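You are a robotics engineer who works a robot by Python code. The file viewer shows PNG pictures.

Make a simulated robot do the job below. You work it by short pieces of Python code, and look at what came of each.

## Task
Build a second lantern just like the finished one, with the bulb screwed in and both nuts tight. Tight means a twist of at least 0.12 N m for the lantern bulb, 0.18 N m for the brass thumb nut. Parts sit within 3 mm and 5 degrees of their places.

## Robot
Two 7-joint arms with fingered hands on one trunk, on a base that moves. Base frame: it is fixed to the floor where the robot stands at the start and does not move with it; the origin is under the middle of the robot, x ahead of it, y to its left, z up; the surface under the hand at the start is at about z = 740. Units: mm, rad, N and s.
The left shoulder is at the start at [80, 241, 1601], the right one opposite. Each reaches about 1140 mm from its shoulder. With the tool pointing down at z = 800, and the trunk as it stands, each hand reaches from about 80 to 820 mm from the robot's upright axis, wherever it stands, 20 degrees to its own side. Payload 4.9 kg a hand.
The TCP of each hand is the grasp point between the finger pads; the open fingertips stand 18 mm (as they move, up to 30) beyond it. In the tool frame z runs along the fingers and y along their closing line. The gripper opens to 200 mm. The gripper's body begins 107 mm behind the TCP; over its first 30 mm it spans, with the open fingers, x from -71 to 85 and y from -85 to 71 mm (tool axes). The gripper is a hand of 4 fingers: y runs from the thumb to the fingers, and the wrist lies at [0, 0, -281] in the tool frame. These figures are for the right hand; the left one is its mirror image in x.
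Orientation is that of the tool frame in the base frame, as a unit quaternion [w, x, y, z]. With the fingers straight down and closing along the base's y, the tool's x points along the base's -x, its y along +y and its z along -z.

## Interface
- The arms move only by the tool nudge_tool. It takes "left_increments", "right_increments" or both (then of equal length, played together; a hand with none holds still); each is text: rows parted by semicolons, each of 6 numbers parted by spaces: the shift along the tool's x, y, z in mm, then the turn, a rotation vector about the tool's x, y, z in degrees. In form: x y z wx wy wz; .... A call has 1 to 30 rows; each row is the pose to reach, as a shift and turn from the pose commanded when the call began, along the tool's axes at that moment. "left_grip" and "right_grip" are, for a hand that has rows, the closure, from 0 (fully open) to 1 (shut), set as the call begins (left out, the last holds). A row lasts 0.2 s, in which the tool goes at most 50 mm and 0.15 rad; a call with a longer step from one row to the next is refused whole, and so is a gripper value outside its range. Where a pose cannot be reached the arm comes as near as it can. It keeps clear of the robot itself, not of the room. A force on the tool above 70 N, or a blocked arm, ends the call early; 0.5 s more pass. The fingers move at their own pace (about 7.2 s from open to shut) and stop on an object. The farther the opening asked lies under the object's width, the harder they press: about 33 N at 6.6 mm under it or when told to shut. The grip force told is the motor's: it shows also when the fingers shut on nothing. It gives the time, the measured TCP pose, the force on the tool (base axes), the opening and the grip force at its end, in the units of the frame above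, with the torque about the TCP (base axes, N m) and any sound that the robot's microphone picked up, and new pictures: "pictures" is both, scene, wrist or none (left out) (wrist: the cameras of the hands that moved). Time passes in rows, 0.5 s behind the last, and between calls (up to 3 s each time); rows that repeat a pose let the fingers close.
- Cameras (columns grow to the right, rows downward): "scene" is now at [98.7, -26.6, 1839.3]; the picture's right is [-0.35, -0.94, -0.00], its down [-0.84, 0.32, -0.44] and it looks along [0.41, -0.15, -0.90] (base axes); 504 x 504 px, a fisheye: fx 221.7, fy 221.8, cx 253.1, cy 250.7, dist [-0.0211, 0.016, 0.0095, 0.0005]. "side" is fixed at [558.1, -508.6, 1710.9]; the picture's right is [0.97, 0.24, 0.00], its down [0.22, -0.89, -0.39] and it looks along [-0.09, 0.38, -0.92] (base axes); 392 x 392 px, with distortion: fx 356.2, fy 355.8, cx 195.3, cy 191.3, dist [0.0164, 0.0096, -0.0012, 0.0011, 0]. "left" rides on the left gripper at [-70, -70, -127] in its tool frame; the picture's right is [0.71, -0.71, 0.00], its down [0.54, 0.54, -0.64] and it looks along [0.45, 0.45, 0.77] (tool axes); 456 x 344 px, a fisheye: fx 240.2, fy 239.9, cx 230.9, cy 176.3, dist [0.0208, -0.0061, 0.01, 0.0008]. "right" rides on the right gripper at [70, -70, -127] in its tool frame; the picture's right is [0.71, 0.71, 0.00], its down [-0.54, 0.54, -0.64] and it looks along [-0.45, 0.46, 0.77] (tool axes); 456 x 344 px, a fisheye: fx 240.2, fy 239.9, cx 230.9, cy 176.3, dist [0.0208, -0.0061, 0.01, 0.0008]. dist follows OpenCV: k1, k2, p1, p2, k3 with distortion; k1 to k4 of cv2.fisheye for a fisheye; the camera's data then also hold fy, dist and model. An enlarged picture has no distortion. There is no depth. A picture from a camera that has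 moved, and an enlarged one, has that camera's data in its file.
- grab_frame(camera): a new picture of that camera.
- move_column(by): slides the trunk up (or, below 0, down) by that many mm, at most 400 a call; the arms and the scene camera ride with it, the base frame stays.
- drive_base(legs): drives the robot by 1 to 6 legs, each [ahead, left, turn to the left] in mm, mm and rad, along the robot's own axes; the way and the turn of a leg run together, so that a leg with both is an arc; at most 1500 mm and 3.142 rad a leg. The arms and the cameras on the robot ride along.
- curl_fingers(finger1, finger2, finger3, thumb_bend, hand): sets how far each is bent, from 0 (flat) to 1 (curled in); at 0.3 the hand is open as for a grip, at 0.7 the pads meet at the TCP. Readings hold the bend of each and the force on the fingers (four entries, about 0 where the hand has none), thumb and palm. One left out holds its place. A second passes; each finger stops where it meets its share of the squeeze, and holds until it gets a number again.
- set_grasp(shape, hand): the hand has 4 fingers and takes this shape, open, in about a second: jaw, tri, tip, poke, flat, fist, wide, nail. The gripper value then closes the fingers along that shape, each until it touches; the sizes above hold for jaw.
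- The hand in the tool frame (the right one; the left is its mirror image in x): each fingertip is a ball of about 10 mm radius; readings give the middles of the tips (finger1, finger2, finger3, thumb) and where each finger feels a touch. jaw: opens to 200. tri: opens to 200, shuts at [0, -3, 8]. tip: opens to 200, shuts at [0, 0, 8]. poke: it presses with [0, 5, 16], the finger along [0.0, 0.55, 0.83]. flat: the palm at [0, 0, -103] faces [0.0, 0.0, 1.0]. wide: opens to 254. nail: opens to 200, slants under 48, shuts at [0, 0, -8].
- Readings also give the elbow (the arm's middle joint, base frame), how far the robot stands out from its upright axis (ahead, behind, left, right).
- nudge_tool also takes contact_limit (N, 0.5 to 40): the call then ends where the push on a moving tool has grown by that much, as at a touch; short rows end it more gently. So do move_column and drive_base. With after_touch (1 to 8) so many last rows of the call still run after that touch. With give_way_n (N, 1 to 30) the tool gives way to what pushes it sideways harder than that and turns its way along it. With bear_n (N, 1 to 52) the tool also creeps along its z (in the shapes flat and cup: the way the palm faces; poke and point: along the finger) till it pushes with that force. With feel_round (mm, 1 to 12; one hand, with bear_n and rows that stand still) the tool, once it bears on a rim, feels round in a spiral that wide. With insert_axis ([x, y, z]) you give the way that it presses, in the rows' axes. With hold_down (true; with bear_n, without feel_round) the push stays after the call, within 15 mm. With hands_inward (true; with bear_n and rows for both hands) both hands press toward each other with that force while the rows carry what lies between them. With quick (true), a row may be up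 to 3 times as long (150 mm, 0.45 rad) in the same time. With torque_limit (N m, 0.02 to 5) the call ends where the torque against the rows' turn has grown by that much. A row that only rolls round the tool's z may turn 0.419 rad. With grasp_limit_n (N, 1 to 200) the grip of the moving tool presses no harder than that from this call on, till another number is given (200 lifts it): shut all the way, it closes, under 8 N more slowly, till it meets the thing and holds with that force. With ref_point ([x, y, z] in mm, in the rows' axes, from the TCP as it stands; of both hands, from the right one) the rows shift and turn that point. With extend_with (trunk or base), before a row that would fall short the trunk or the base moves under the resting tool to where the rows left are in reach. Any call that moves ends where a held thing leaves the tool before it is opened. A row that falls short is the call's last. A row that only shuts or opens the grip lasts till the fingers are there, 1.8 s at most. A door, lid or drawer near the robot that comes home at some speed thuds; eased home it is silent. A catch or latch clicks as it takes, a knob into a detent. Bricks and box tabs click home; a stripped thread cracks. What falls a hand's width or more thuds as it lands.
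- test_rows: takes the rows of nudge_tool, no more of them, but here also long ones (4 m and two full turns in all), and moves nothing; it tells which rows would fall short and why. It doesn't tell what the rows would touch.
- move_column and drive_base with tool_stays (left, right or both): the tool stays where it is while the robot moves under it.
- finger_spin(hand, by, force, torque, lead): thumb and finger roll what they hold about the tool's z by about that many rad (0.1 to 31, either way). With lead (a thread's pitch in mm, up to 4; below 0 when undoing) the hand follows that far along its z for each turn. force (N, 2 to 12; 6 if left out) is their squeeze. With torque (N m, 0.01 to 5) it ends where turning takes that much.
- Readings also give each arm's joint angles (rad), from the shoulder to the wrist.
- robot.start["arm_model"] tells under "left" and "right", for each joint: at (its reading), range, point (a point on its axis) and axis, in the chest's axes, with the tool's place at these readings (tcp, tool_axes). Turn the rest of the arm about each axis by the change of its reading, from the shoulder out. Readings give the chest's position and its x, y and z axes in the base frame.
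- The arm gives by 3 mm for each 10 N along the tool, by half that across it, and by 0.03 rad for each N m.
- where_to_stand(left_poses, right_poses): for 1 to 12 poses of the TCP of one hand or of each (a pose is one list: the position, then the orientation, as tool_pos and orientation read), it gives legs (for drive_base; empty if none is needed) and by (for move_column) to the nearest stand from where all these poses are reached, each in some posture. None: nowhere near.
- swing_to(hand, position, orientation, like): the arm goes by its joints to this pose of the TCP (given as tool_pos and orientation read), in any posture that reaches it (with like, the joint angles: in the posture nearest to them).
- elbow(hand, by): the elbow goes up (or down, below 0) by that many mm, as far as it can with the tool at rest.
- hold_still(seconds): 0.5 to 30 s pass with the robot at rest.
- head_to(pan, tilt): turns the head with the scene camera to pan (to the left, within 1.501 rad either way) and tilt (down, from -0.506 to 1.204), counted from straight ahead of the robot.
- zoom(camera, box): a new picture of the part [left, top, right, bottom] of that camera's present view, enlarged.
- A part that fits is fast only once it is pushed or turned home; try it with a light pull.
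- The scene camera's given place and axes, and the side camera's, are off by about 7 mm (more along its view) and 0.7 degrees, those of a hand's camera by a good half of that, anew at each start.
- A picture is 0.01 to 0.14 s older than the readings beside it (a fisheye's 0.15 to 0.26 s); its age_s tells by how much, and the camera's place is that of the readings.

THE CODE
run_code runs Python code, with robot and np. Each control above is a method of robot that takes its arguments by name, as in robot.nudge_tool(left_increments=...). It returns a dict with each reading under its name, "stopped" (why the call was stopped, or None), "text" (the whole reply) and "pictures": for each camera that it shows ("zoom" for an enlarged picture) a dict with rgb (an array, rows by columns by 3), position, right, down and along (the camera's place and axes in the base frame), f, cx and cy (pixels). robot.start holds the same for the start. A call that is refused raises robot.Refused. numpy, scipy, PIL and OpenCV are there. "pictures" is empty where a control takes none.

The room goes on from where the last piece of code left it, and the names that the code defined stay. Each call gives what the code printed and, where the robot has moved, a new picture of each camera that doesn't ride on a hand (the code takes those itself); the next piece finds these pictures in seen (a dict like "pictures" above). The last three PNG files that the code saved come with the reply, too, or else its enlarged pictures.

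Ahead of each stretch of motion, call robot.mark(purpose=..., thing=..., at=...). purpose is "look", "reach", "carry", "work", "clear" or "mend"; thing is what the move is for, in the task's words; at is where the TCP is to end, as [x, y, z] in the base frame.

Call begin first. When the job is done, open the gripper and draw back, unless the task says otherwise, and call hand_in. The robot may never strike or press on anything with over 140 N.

Request:
begin()

```text
The code runs in /workdir/runs/start0.
time_s: 0.0
left_tool_pos: [661.9, 42.6, 1057.7]
left_orientation: [-0.001, 0.0, 1.0, 0.0]
left_force: [-1.1, 0.2, -0.4]
left_moment: [0.03, 0.02, -0.02]
left_width: 200.0
left_finger_force: 0.0
left_shape: jaw
left_bend: [0.3, 0.3, 0.3, 0.3]
left_finger forces: [0.0, 0.0, 0.0, 0.0, 0.1, 0.1]
left_fingertips: [[-108.9, 0.5, 7.7], [-0.1, 109.7, 7.8], [110.5, -0.3, 7.4], [-0.2, -110.3, 7.8]]
left_joint angles: [-0.368, 0.41, 0.056, 1.59, -0.024, -1.997, 1.878]
left_elbow: [279.6, 164.7, 1205.1]
right_tool_pos: [603.9, -552.5, 1064.5]
right_orientation: [-0.001, 0.0, 1.0, -0.001]
right_force: [-0.3, -0.3, -1.0]
right_moment: [-0.02, 0.01, 0.0]
right_width: 200.0
right_finger_force: 0.0
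right_shape: jaw
right_bend: [0.3, 0.3, 0.3, 0.3]
right_finger forces: [0.0, 0.0, 0.0, 0.0, 0.0, 0.0]
right_fingertips: [[109.3, 0.4, 7.3], [-0.1, 109.3, 8.1], [-109.1, -0.4, 8.2], [-0.1, -109.9, 8.2]]
right_joint angles: [1.155, 0.539, -0.874, 1.616, 0.438, -1.946, -1.758]
right_elbow: [210.5, -459.8, 1233.2]
trunk travel left (down, up): [-619.0, 221.0]
robot x, y, heading: [-1.3, -3.8, -0.0]
stands out: [782.0, 300.0, 339.0, 673.0]
chest position: [6.1, -2.3, 1601.0]
chest axes: [[1.0, 0.0, -0.0039], [0.0, 1.0, 0.002], [0.0039, -0.002, 1.0]]
head pan, tilt: [-0.358, 1.115]
at 0 s; pictures: scene, side
```

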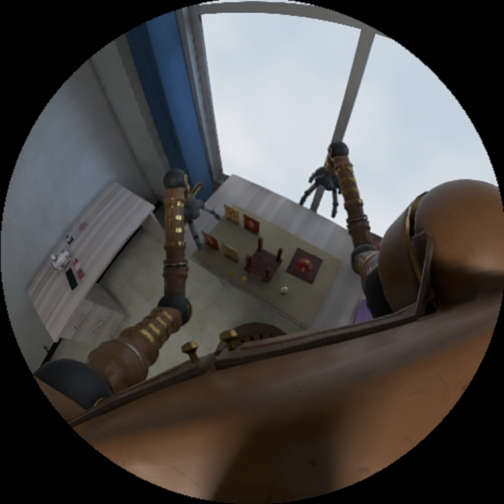

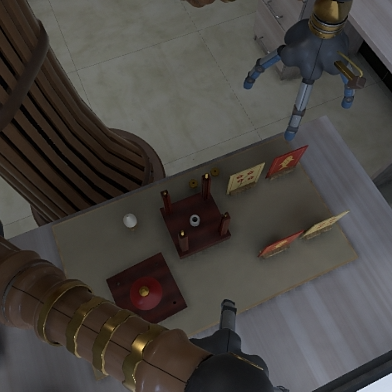

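```python
from PIL import Image
import cv2, json
print(robot.start.keys())
print(robot.start['text'][:200])
print(robot.start['arm_model'])
def save(p,name,scale=1):
    im=Image.fromarray(np.asarray(p['rgb']).astype(np.uint8))
    if scale!=1: im=im.resize((int(im.width*scale),int(im.height*scale)),Image.LANCZOS)
    im.save(name)
r=robot.zoom(camera='scene',box=[170,160,380,370]); z1=r['pictures']['zoom']; print(r['text']); print({k:v for k,v in z1.items() if k!='rgb'}, z1['rgb'].shape)
save(z1,'a.png')
r=robot.zoom(camera='side',box=[90,110,370,390]); z2=r['pictures']['zoom']; save(z2,'b.png')
```

```text
dict_keys(['stopped', 'text', 'time_s', 'left_tool_pos', 'left_orientation', 'left_force', 'left_moment', 'left_width', 'left_finger_force', 'left_shape', 'left_bend', 'left_finger forces', 'left_fingertips', 'left_joint angles', 'left_elbow', 'right_tool_pos', 'right_orientation', 'right_force', 'right_moment', 'right_width', 'right_finger_force', 'right_shape', 'right_bend', 'right_finger forces', 'right_fingertips', 'right_joint angles', 'right_elbow', 'trunk travel left (down, up)', 'robot x, y, heading', 'stands out', 'chest position', 'chest axes', 'head pan, tilt', 'pictures', 'arm_model'])
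time_s: 0.0
left_tool_pos: [661.9, 42.6, 1057.7]
left_orientation: [-0.001, 0.0, 1.0, 0.0]
left_force: [-1.1, 0.2, -0.4]
left_moment: [0.03, 0.02, -0.02]
left_width: 200.0
left_finger_force: 0.0
left_
{'left': {'at': [-0.36879, 0.41068, 0.05603, 1.59017, -0.02461, -1.99683, 1.87797], 'range': [[-1.8675, 1.8675], [-1.15192, 2.16421], [-2.56563, 2.56563], [0.03491, 2.56563], [-2.86234, 2.86234], [-2.00713, 2.00713], [-3.00197, 3.00197]], 'point': [[73.3, 244.3, 110.3], [73.7, 244.1, 0.0], [124.1, 224.5, -122.8], [277.9, 167.5, -392.6], [408.5, 125.0, -374.7], [651.3, 48.1, -256.7], [651.8, 47.9, -326.7]], 'axis': [[-0.0039, 0.002, 1.0], [-0.3604, -0.9328, 0.0004], [-0.3759, 0.1457, 0.9151], [-0.3121, -0.9498, 0.023], [-0.8651, 0.2741, -0.4201], [-0.3024, -0.9532, 0.0007], [-0.007, 0.0029, 1.0]], 'slides': [False, False, False, False, False, False, False], 'tcp': [653.3, 47.2, -537.4], 'tool_axes': [[-1.0, 0.0, -0.007], [0.0, 1.0, -0.0029], [0.007, -0.0029, -1.0]]}, 'right': {'at': [1.15471, 0.54, -0.87406, 1.61705, 0.43738, -1.94604, -1.75685], 'range': [[-1.8675, 1.8675], [-1.15192, 2.16421], [-2.56563, 2.56563], [0.03491, 2.56563], [-2.86234, 2.86234], [-2.00713, 2.00713], [-3.00197, 3.00197]], 'point': [[73.3, -237.6, 111.2], [73.7, -237.8, 0.9], [102.0, -301.1, -113.9], [206.3, -456.8, -368.0], [337.3, -499.3, -353.5], [593.3, -547.2, -248.8], [593.8, -547.4, -318.8]], 'axis': [[0.0039, -0.002, -1.0], [-0.9146, -0.4042, -0.0028], [0.2112, -0.4719, -0.856], [-0.3226, -0.8603, 0.3947], [0.9119, -0.1708, 0.3731], [-0.1849, -0.9828, 0.002], [0.0066, -0.0033, -1.0]], 'slides': [False, False, False, False, False, False, False], 'tcp': [595.2, -548.1, -529.5], 'tool_axes': [[-1.0, -0.0001, -0.0066], [-0.0001, 1.0, -0.0033], [0.0066, -0.0033, -1.0]]}}
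1.92 times; it has an f, cx and cy of its own
{'position': array([  98.7,  -26.6, 1839.3]), 'right': array([-3.499e-01, -9.368e-01, -5.000e-04]), 'down': array([-0.8432,  0.3151, -0.4356]), 'along': array([ 0.4082, -0.152 , -0.9002]), 'f': 424.6, 'cx': 189.9, 'cy': 210.9, 'age_s': 0.218} (504, 504, 3)
at 0 s; pictures: a.png, b.png
```

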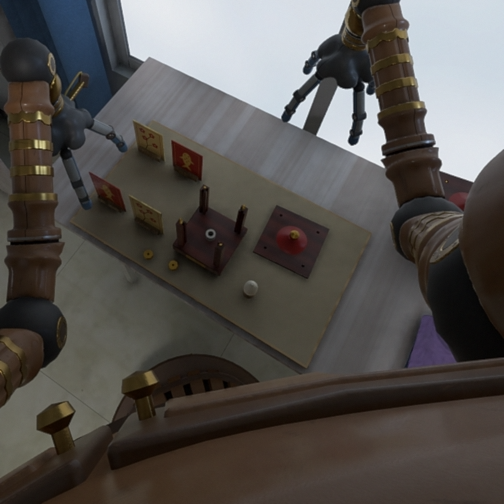

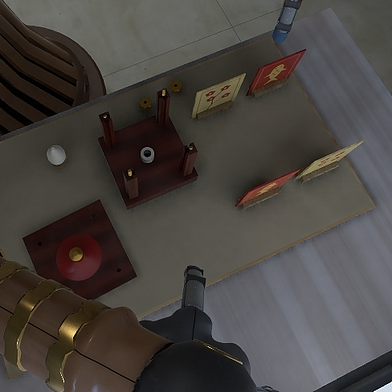

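```python
P={}
def grab(cam,name=None,scale=2):
    p=robot.grab_frame(camera=cam)['pictures'][cam]
    if name: P[name]=p; save(p,name+'.png',scale)
    return p
def zoom(cam,box,name=None,scale=2):
    p=robot.zoom(camera=cam,box=[int(round(b)) for b in box])['pictures']['zoom']
    if name: P[name]=p; save(p,name+'.png',scale)
    return p
a=grab('right','r0'); b=grab('left','l0')
print({k:v for k,v in a.items() if k!='rgb'})
zoom('scene',[320,190,440,310],'s0')
```

```text
{'position': array([ 534.1, -623.4, 1190.8]), 'right': array([-0.7072,  0.707 ,  0.0015]), 'down': array([0.5421, 0.5408, 0.6431]), 'along': array([ 0.4539,  0.4556, -0.7657]), 'f': 240.2, 'cx': 230.9, 'cy': 176.3, 'fy': 239.9, 'dist': array([ 0.0208, -0.0061,  0.01  ,  0.0008]), 'model': 'fisheye', 'age_s': 0.208}
at 0 s; pictures: r0.png, l0.png, s0.png
```

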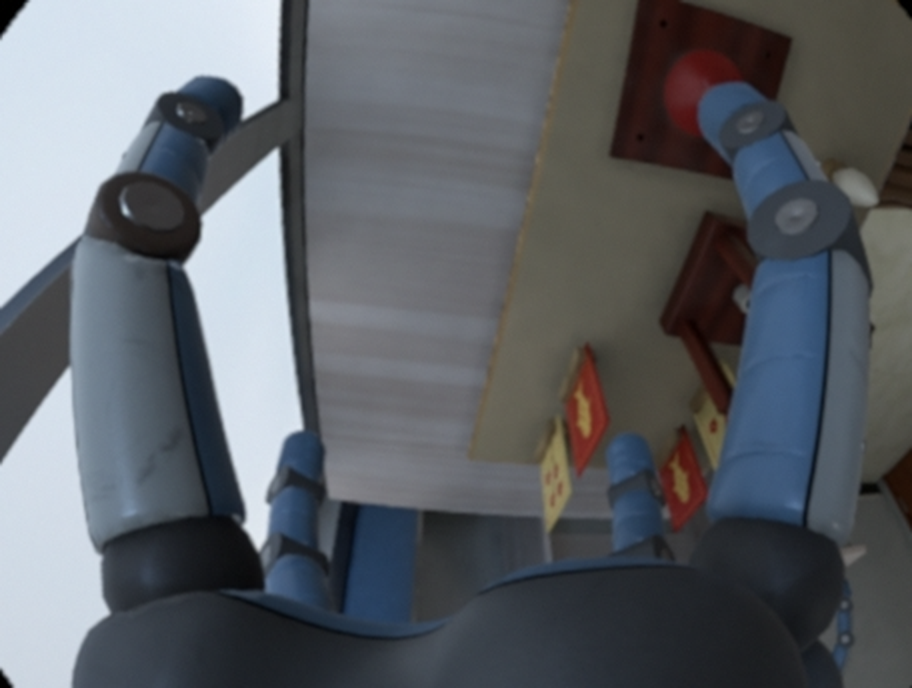

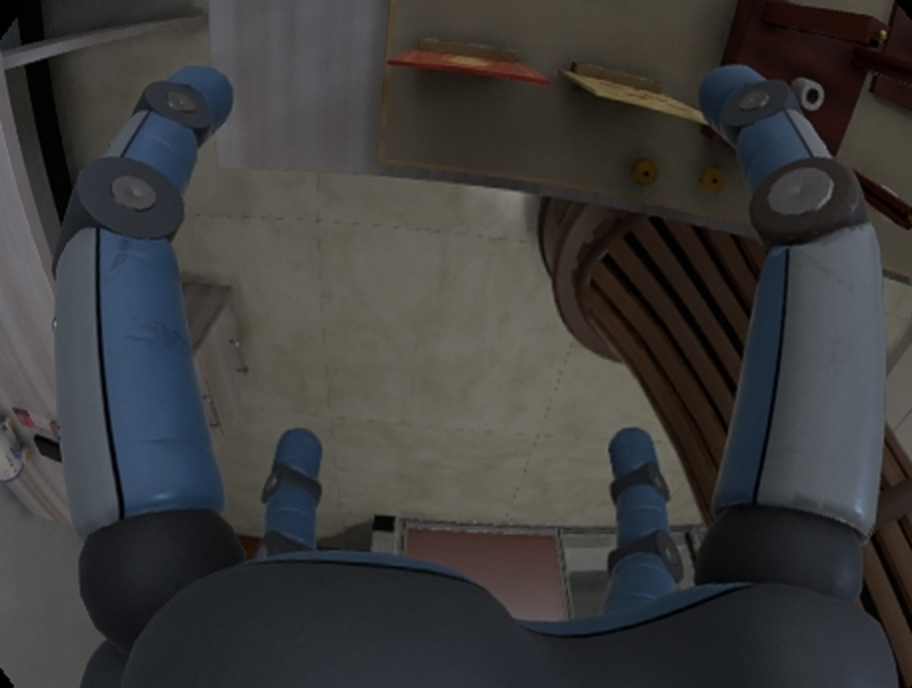

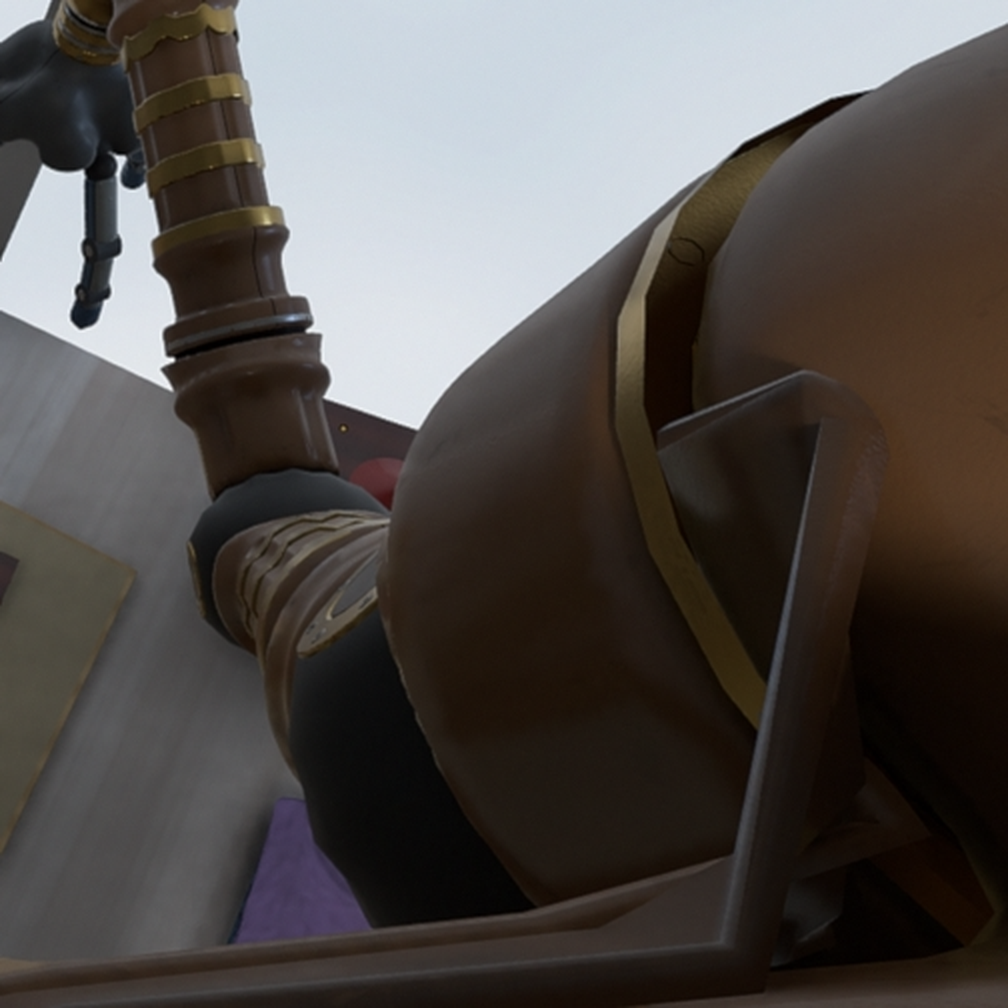

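```python
zoom('side',[150,160,250,260],'d0')
zoom('side',[220,130,360,270],'d1')
zoom('side',[90,200,220,330],'d2')
```

```text
at 0 s; pictures: d0.png, d1.png, d2.png
```

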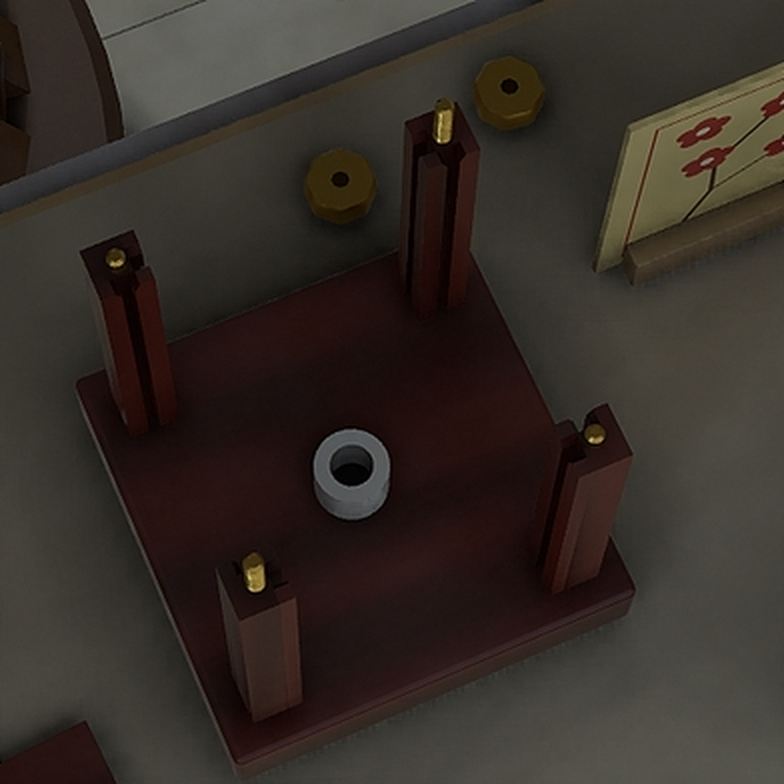

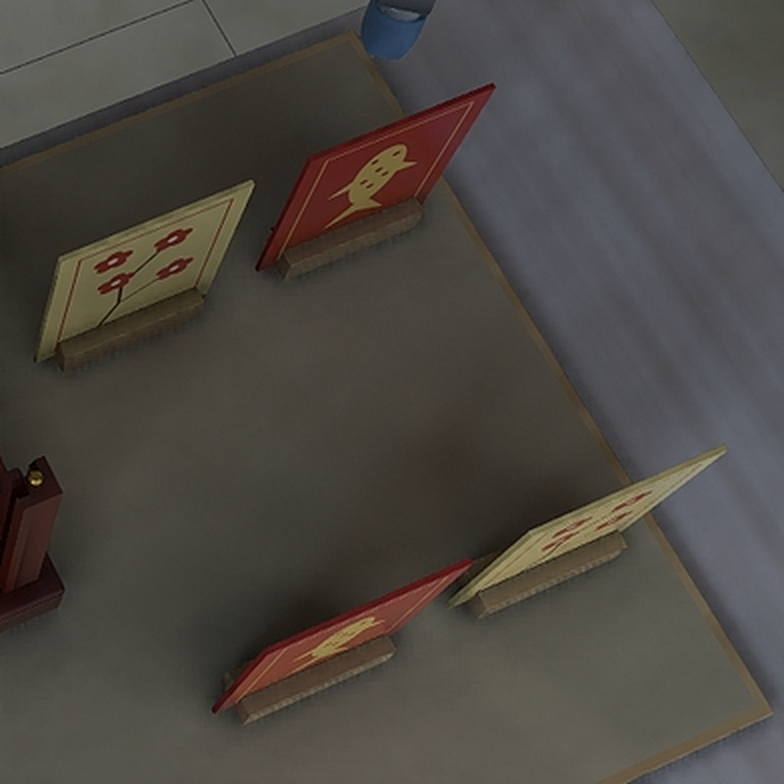

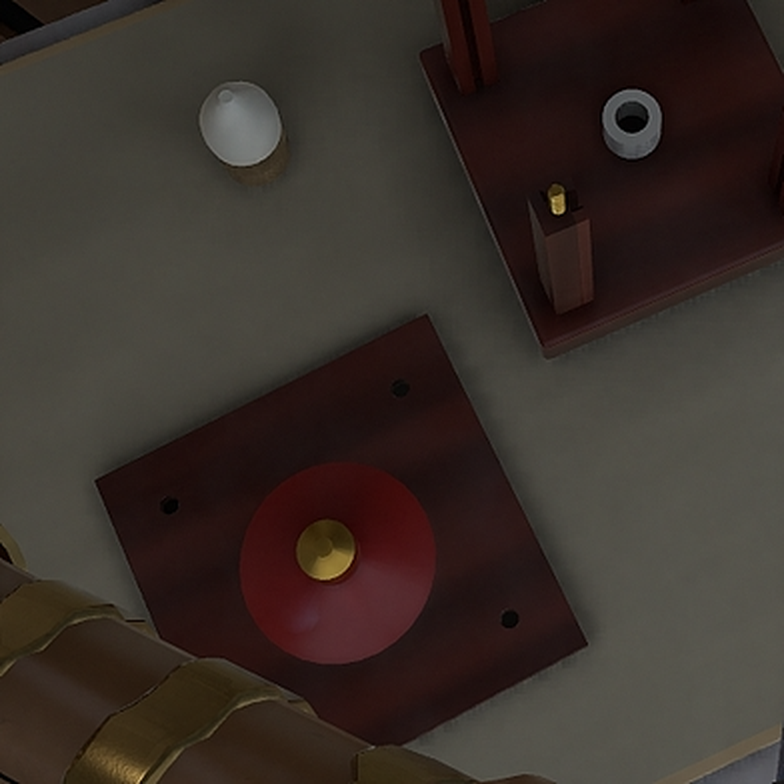

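```python
zoom('scene',[225,225,305,305],'s1')
zoom('scene',[195,195,275,275],'s2')
zoom('scene',[265,230,345,310],'s3')
for n in ['s1','s2','s3','d0','d1','d2']: print(n,{k:v for k,v in P[n].items() if k!='rgb'})
```

```text
s1 {'position': array([  98.7,  -26.6, 1839.3]), 'right': array([-3.499e-01, -9.368e-01, -5.000e-04]), 'down': array([-0.8432,  0.3151, -0.4356]), 'along': array([ 0.4082, -0.152 , -0.9002]), 'f': 1347.1, 'cx': 175.4, 'cy': 159.8, 'age_s': 0.218}
s2 {'position': array([  98.7,  -26.6, 1839.3]), 'right': array([-3.499e-01, -9.368e-01, -5.000e-04]), 'down': array([-0.8432,  0.3151, -0.4356]), 'along': array([ 0.4082, -0.152 , -0.9002]), 'f': 1338.9, 'cx': 368.0, 'cy': 352.6, 'age_s': 0.218}
s3 {'position': array([  98.7,  -26.6, 1839.3]), 'right': array([-3.499e-01, -9.368e-01, -5.000e-04]), 'down': array([-0.8432,  0.3151, -0.4356]), 'along': array([ 0.4082, -0.152 , -0.9002]), 'f': 1258.0, 'cx': -67.6, 'cy': 130.4, 'age_s': 0.218}
d0 {'position': array([ 558.1, -508.6, 1710.9]), 'right': array([0.9699, 0.2434, 0.    ]), 'down': array([ 0.2241, -0.8932, -0.3898]), 'along': array([-0.0949,  0.3781, -0.9209]), 'f': 1394.5, 'cx': 177.7, 'cy': 122.6, 'age_s': 0.063}
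d1 {'position': array([ 558.1, -508.6, 1710.9]), 'right': array([0.9699, 0.2434, 0.    ]), 'down': array([ 0.2241, -0.8932, -0.3898]), 'along': array([-0.0949,  0.3781, -0.9209]), 'f': 997.4, 'cx': -67.9, 'cy': 171.4, 'age_s': 0.063}
d2 {'position': array([ 558.1, -508.6, 1710.9]), 'right': array([0.9699, 0.2434, 0.    ]), 'down': array([ 0.2241, -0.8932, -0.3898]), 'along': array([-0.0949,  0.3781, -0.9209]), 'f': 1074.3, 'cx': 317.4, 'cy': -26.4, 'age_s': 0.063}
at 0 s; pictures: s1.png, s2.png, s3.png
```

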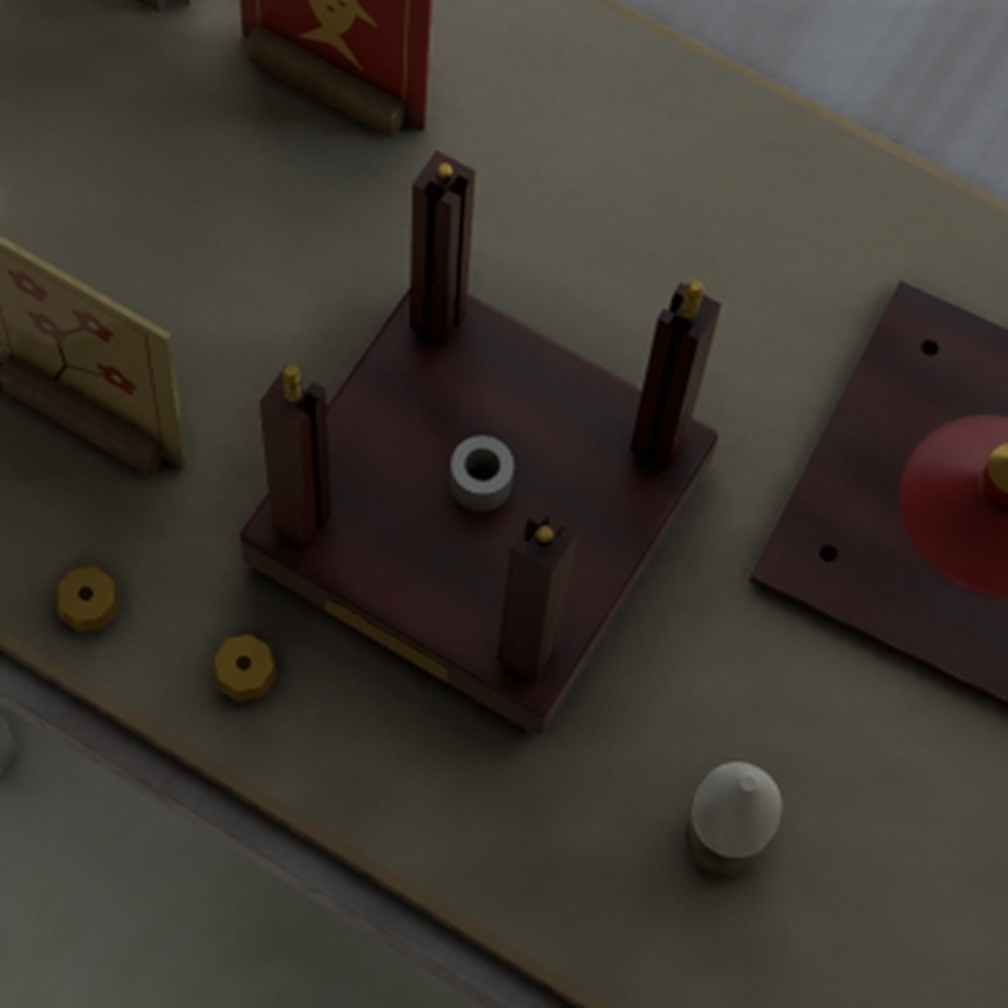

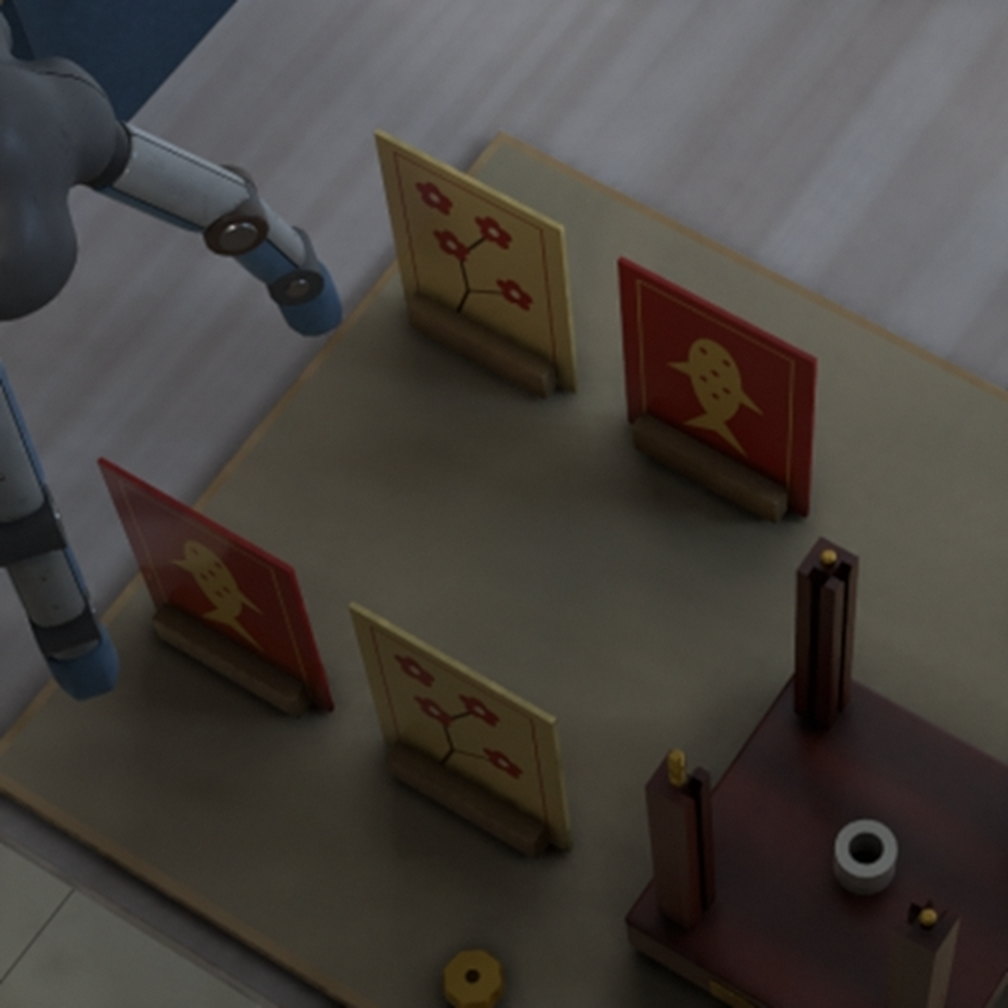

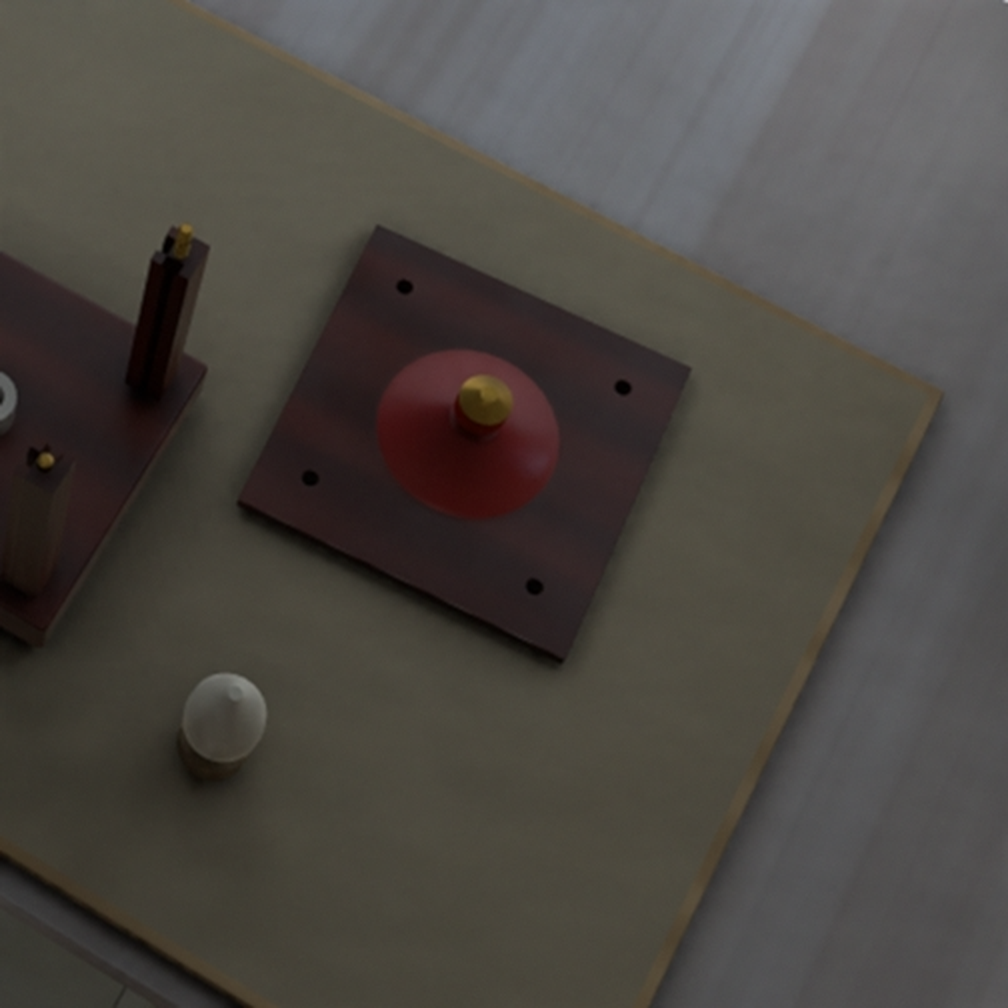

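```python
def save(p,name,scale=1,gamma=0.7):
    a=np.asarray(p['rgb']).astype(np.float32)/255
    a=(a**gamma*255).astype(np.uint8)
    im=Image.fromarray(a)
    if scale!=1: im=im.resize((int(im.width*scale),int(im.height*scale)),Image.LANCZOS)
    im.save(name)
zoom('left',[336,0,456,120],'l1')
zoom('left',[180,0,370,130],'l2')
zoom('right',[295,0,445,113],'r1')
for n in ['l1','l2','r1']: print(n,{k:v for k,v in P[n].items() if k!='rgb'},P[n]['rgb'].shape)
```

```text
l1 {'position': array([ 730.9,  -26.6, 1185.3]), 'right': array([-7.070e-01, -7.072e-01, -2.000e-04]), 'down': array([-0.5413,  0.5409,  0.6437]), 'along': array([-0.4551,  0.4552, -0.7653]), 'f': 241.3, 'cx': -61.7, 'cy': 517.2, 'age_s': 0.228} (456, 456, 3)
l2 {'position': array([ 730.9,  -26.6, 1185.3]), 'right': array([-7.070e-01, -7.072e-01, -2.000e-04]), 'down': array([-0.5413,  0.5409,  0.6437]), 'along': array([-0.4551,  0.4552, -0.7653]), 'f': 426.1, 'cx': 111.1, 'cy': 488.6, 'age_s': 0.228} (456, 456, 3)
r1 {'position': array([ 534.1, -623.4, 1190.8]), 'right': array([-0.7072,  0.707 ,  0.0015]), 'down': array([0.5421, 0.5408, 0.6431]), 'along': array([ 0.4539,  0.4556, -0.7657]), 'f': 353.7, 'cx': -99.0, 'cy': 505.3, 'age_s': 0.208} (456, 456, 3)
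at 0 s; pictures: l1.png, l2.png, r1.png
```

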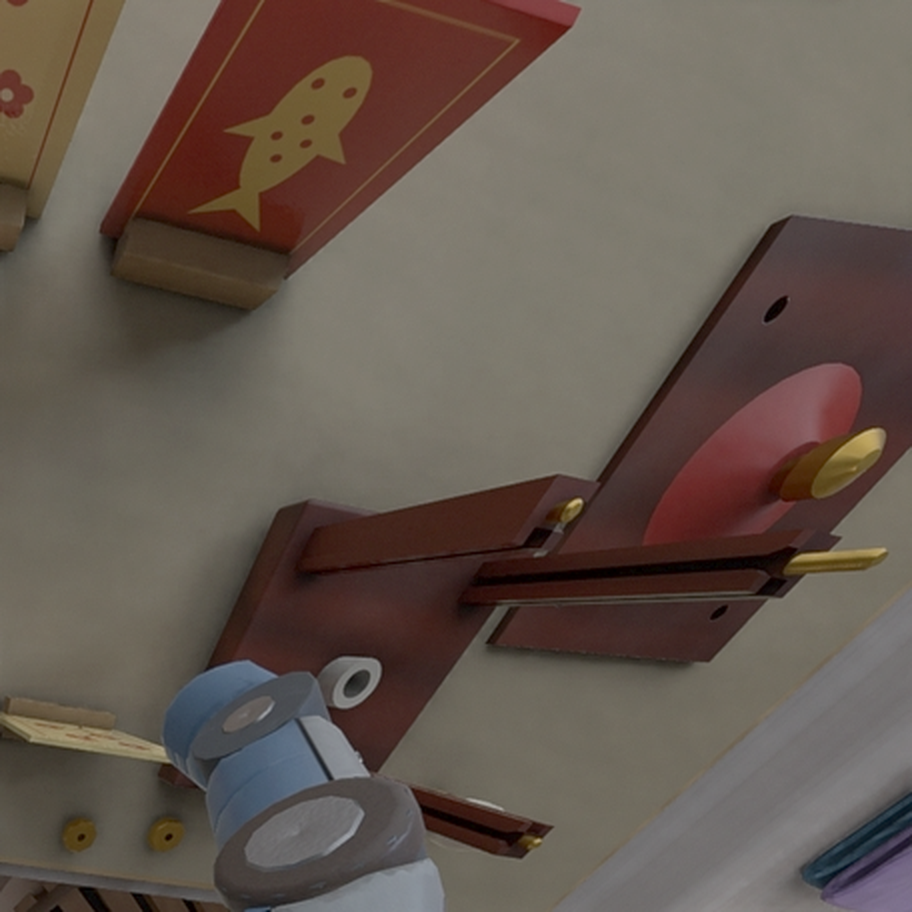

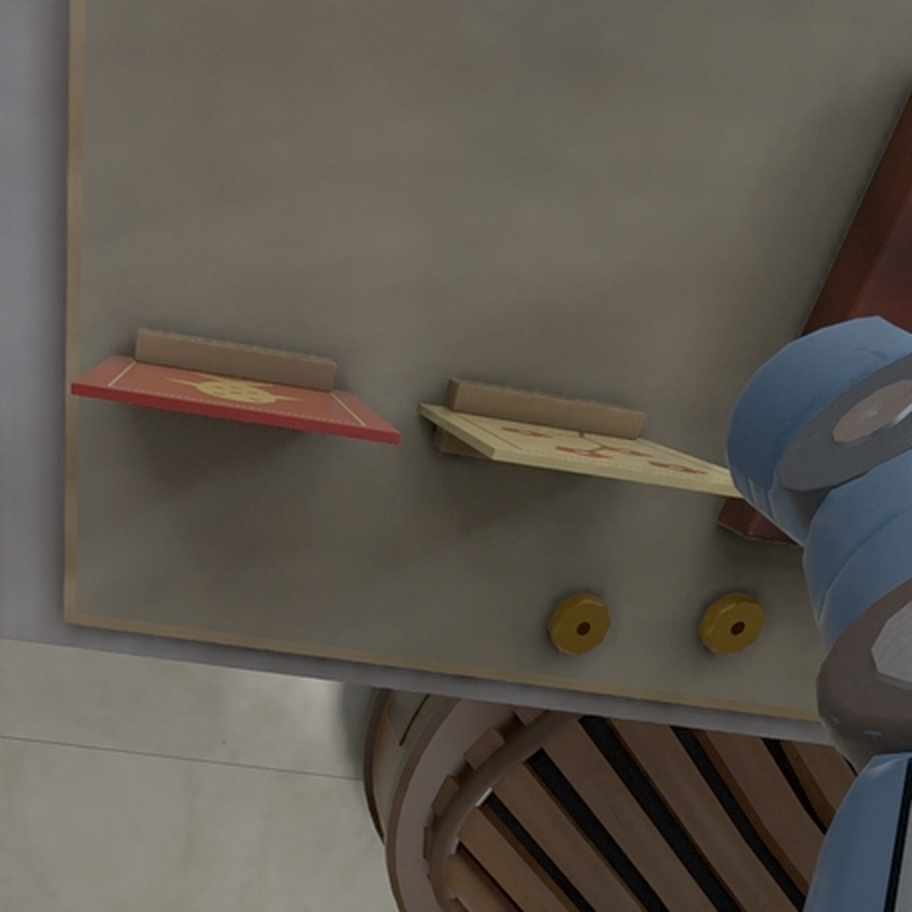

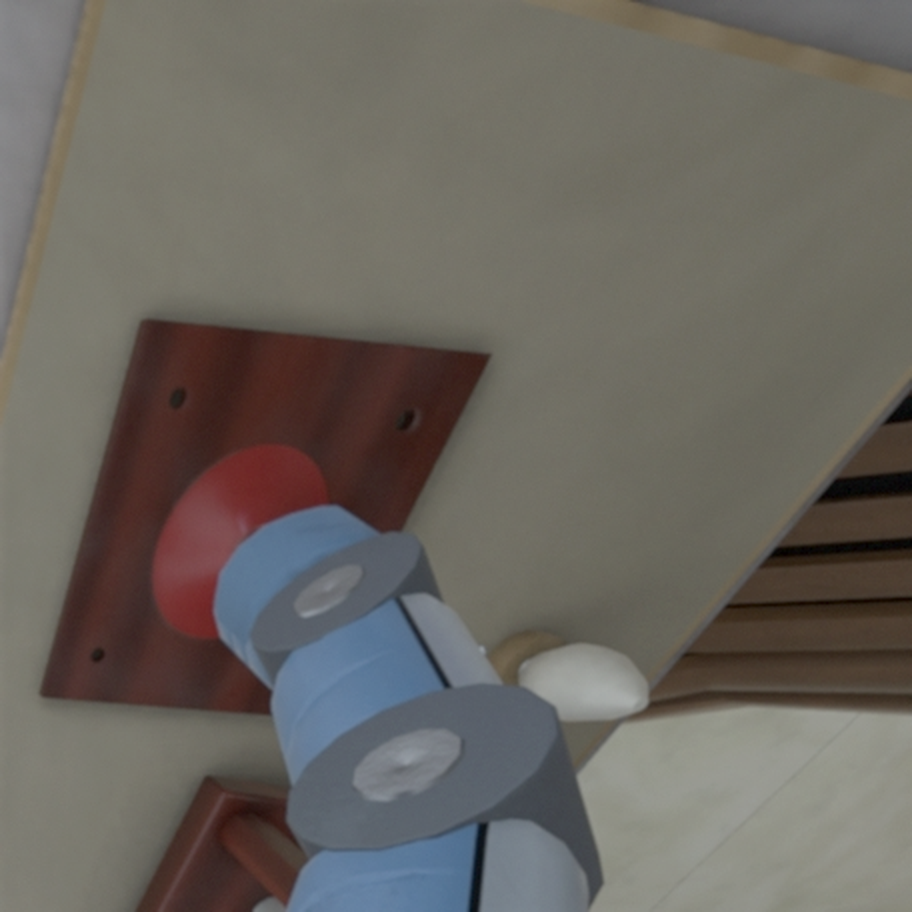

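```python
zoom('right',[225,130,375,280],'r2')
zoom('side',[230,20,370,160],'d3')
zoom('scene',[280,150,360,230],'s4')
```

```text
at 0 s; pictures: r2.png, d3.png, s4.png
```

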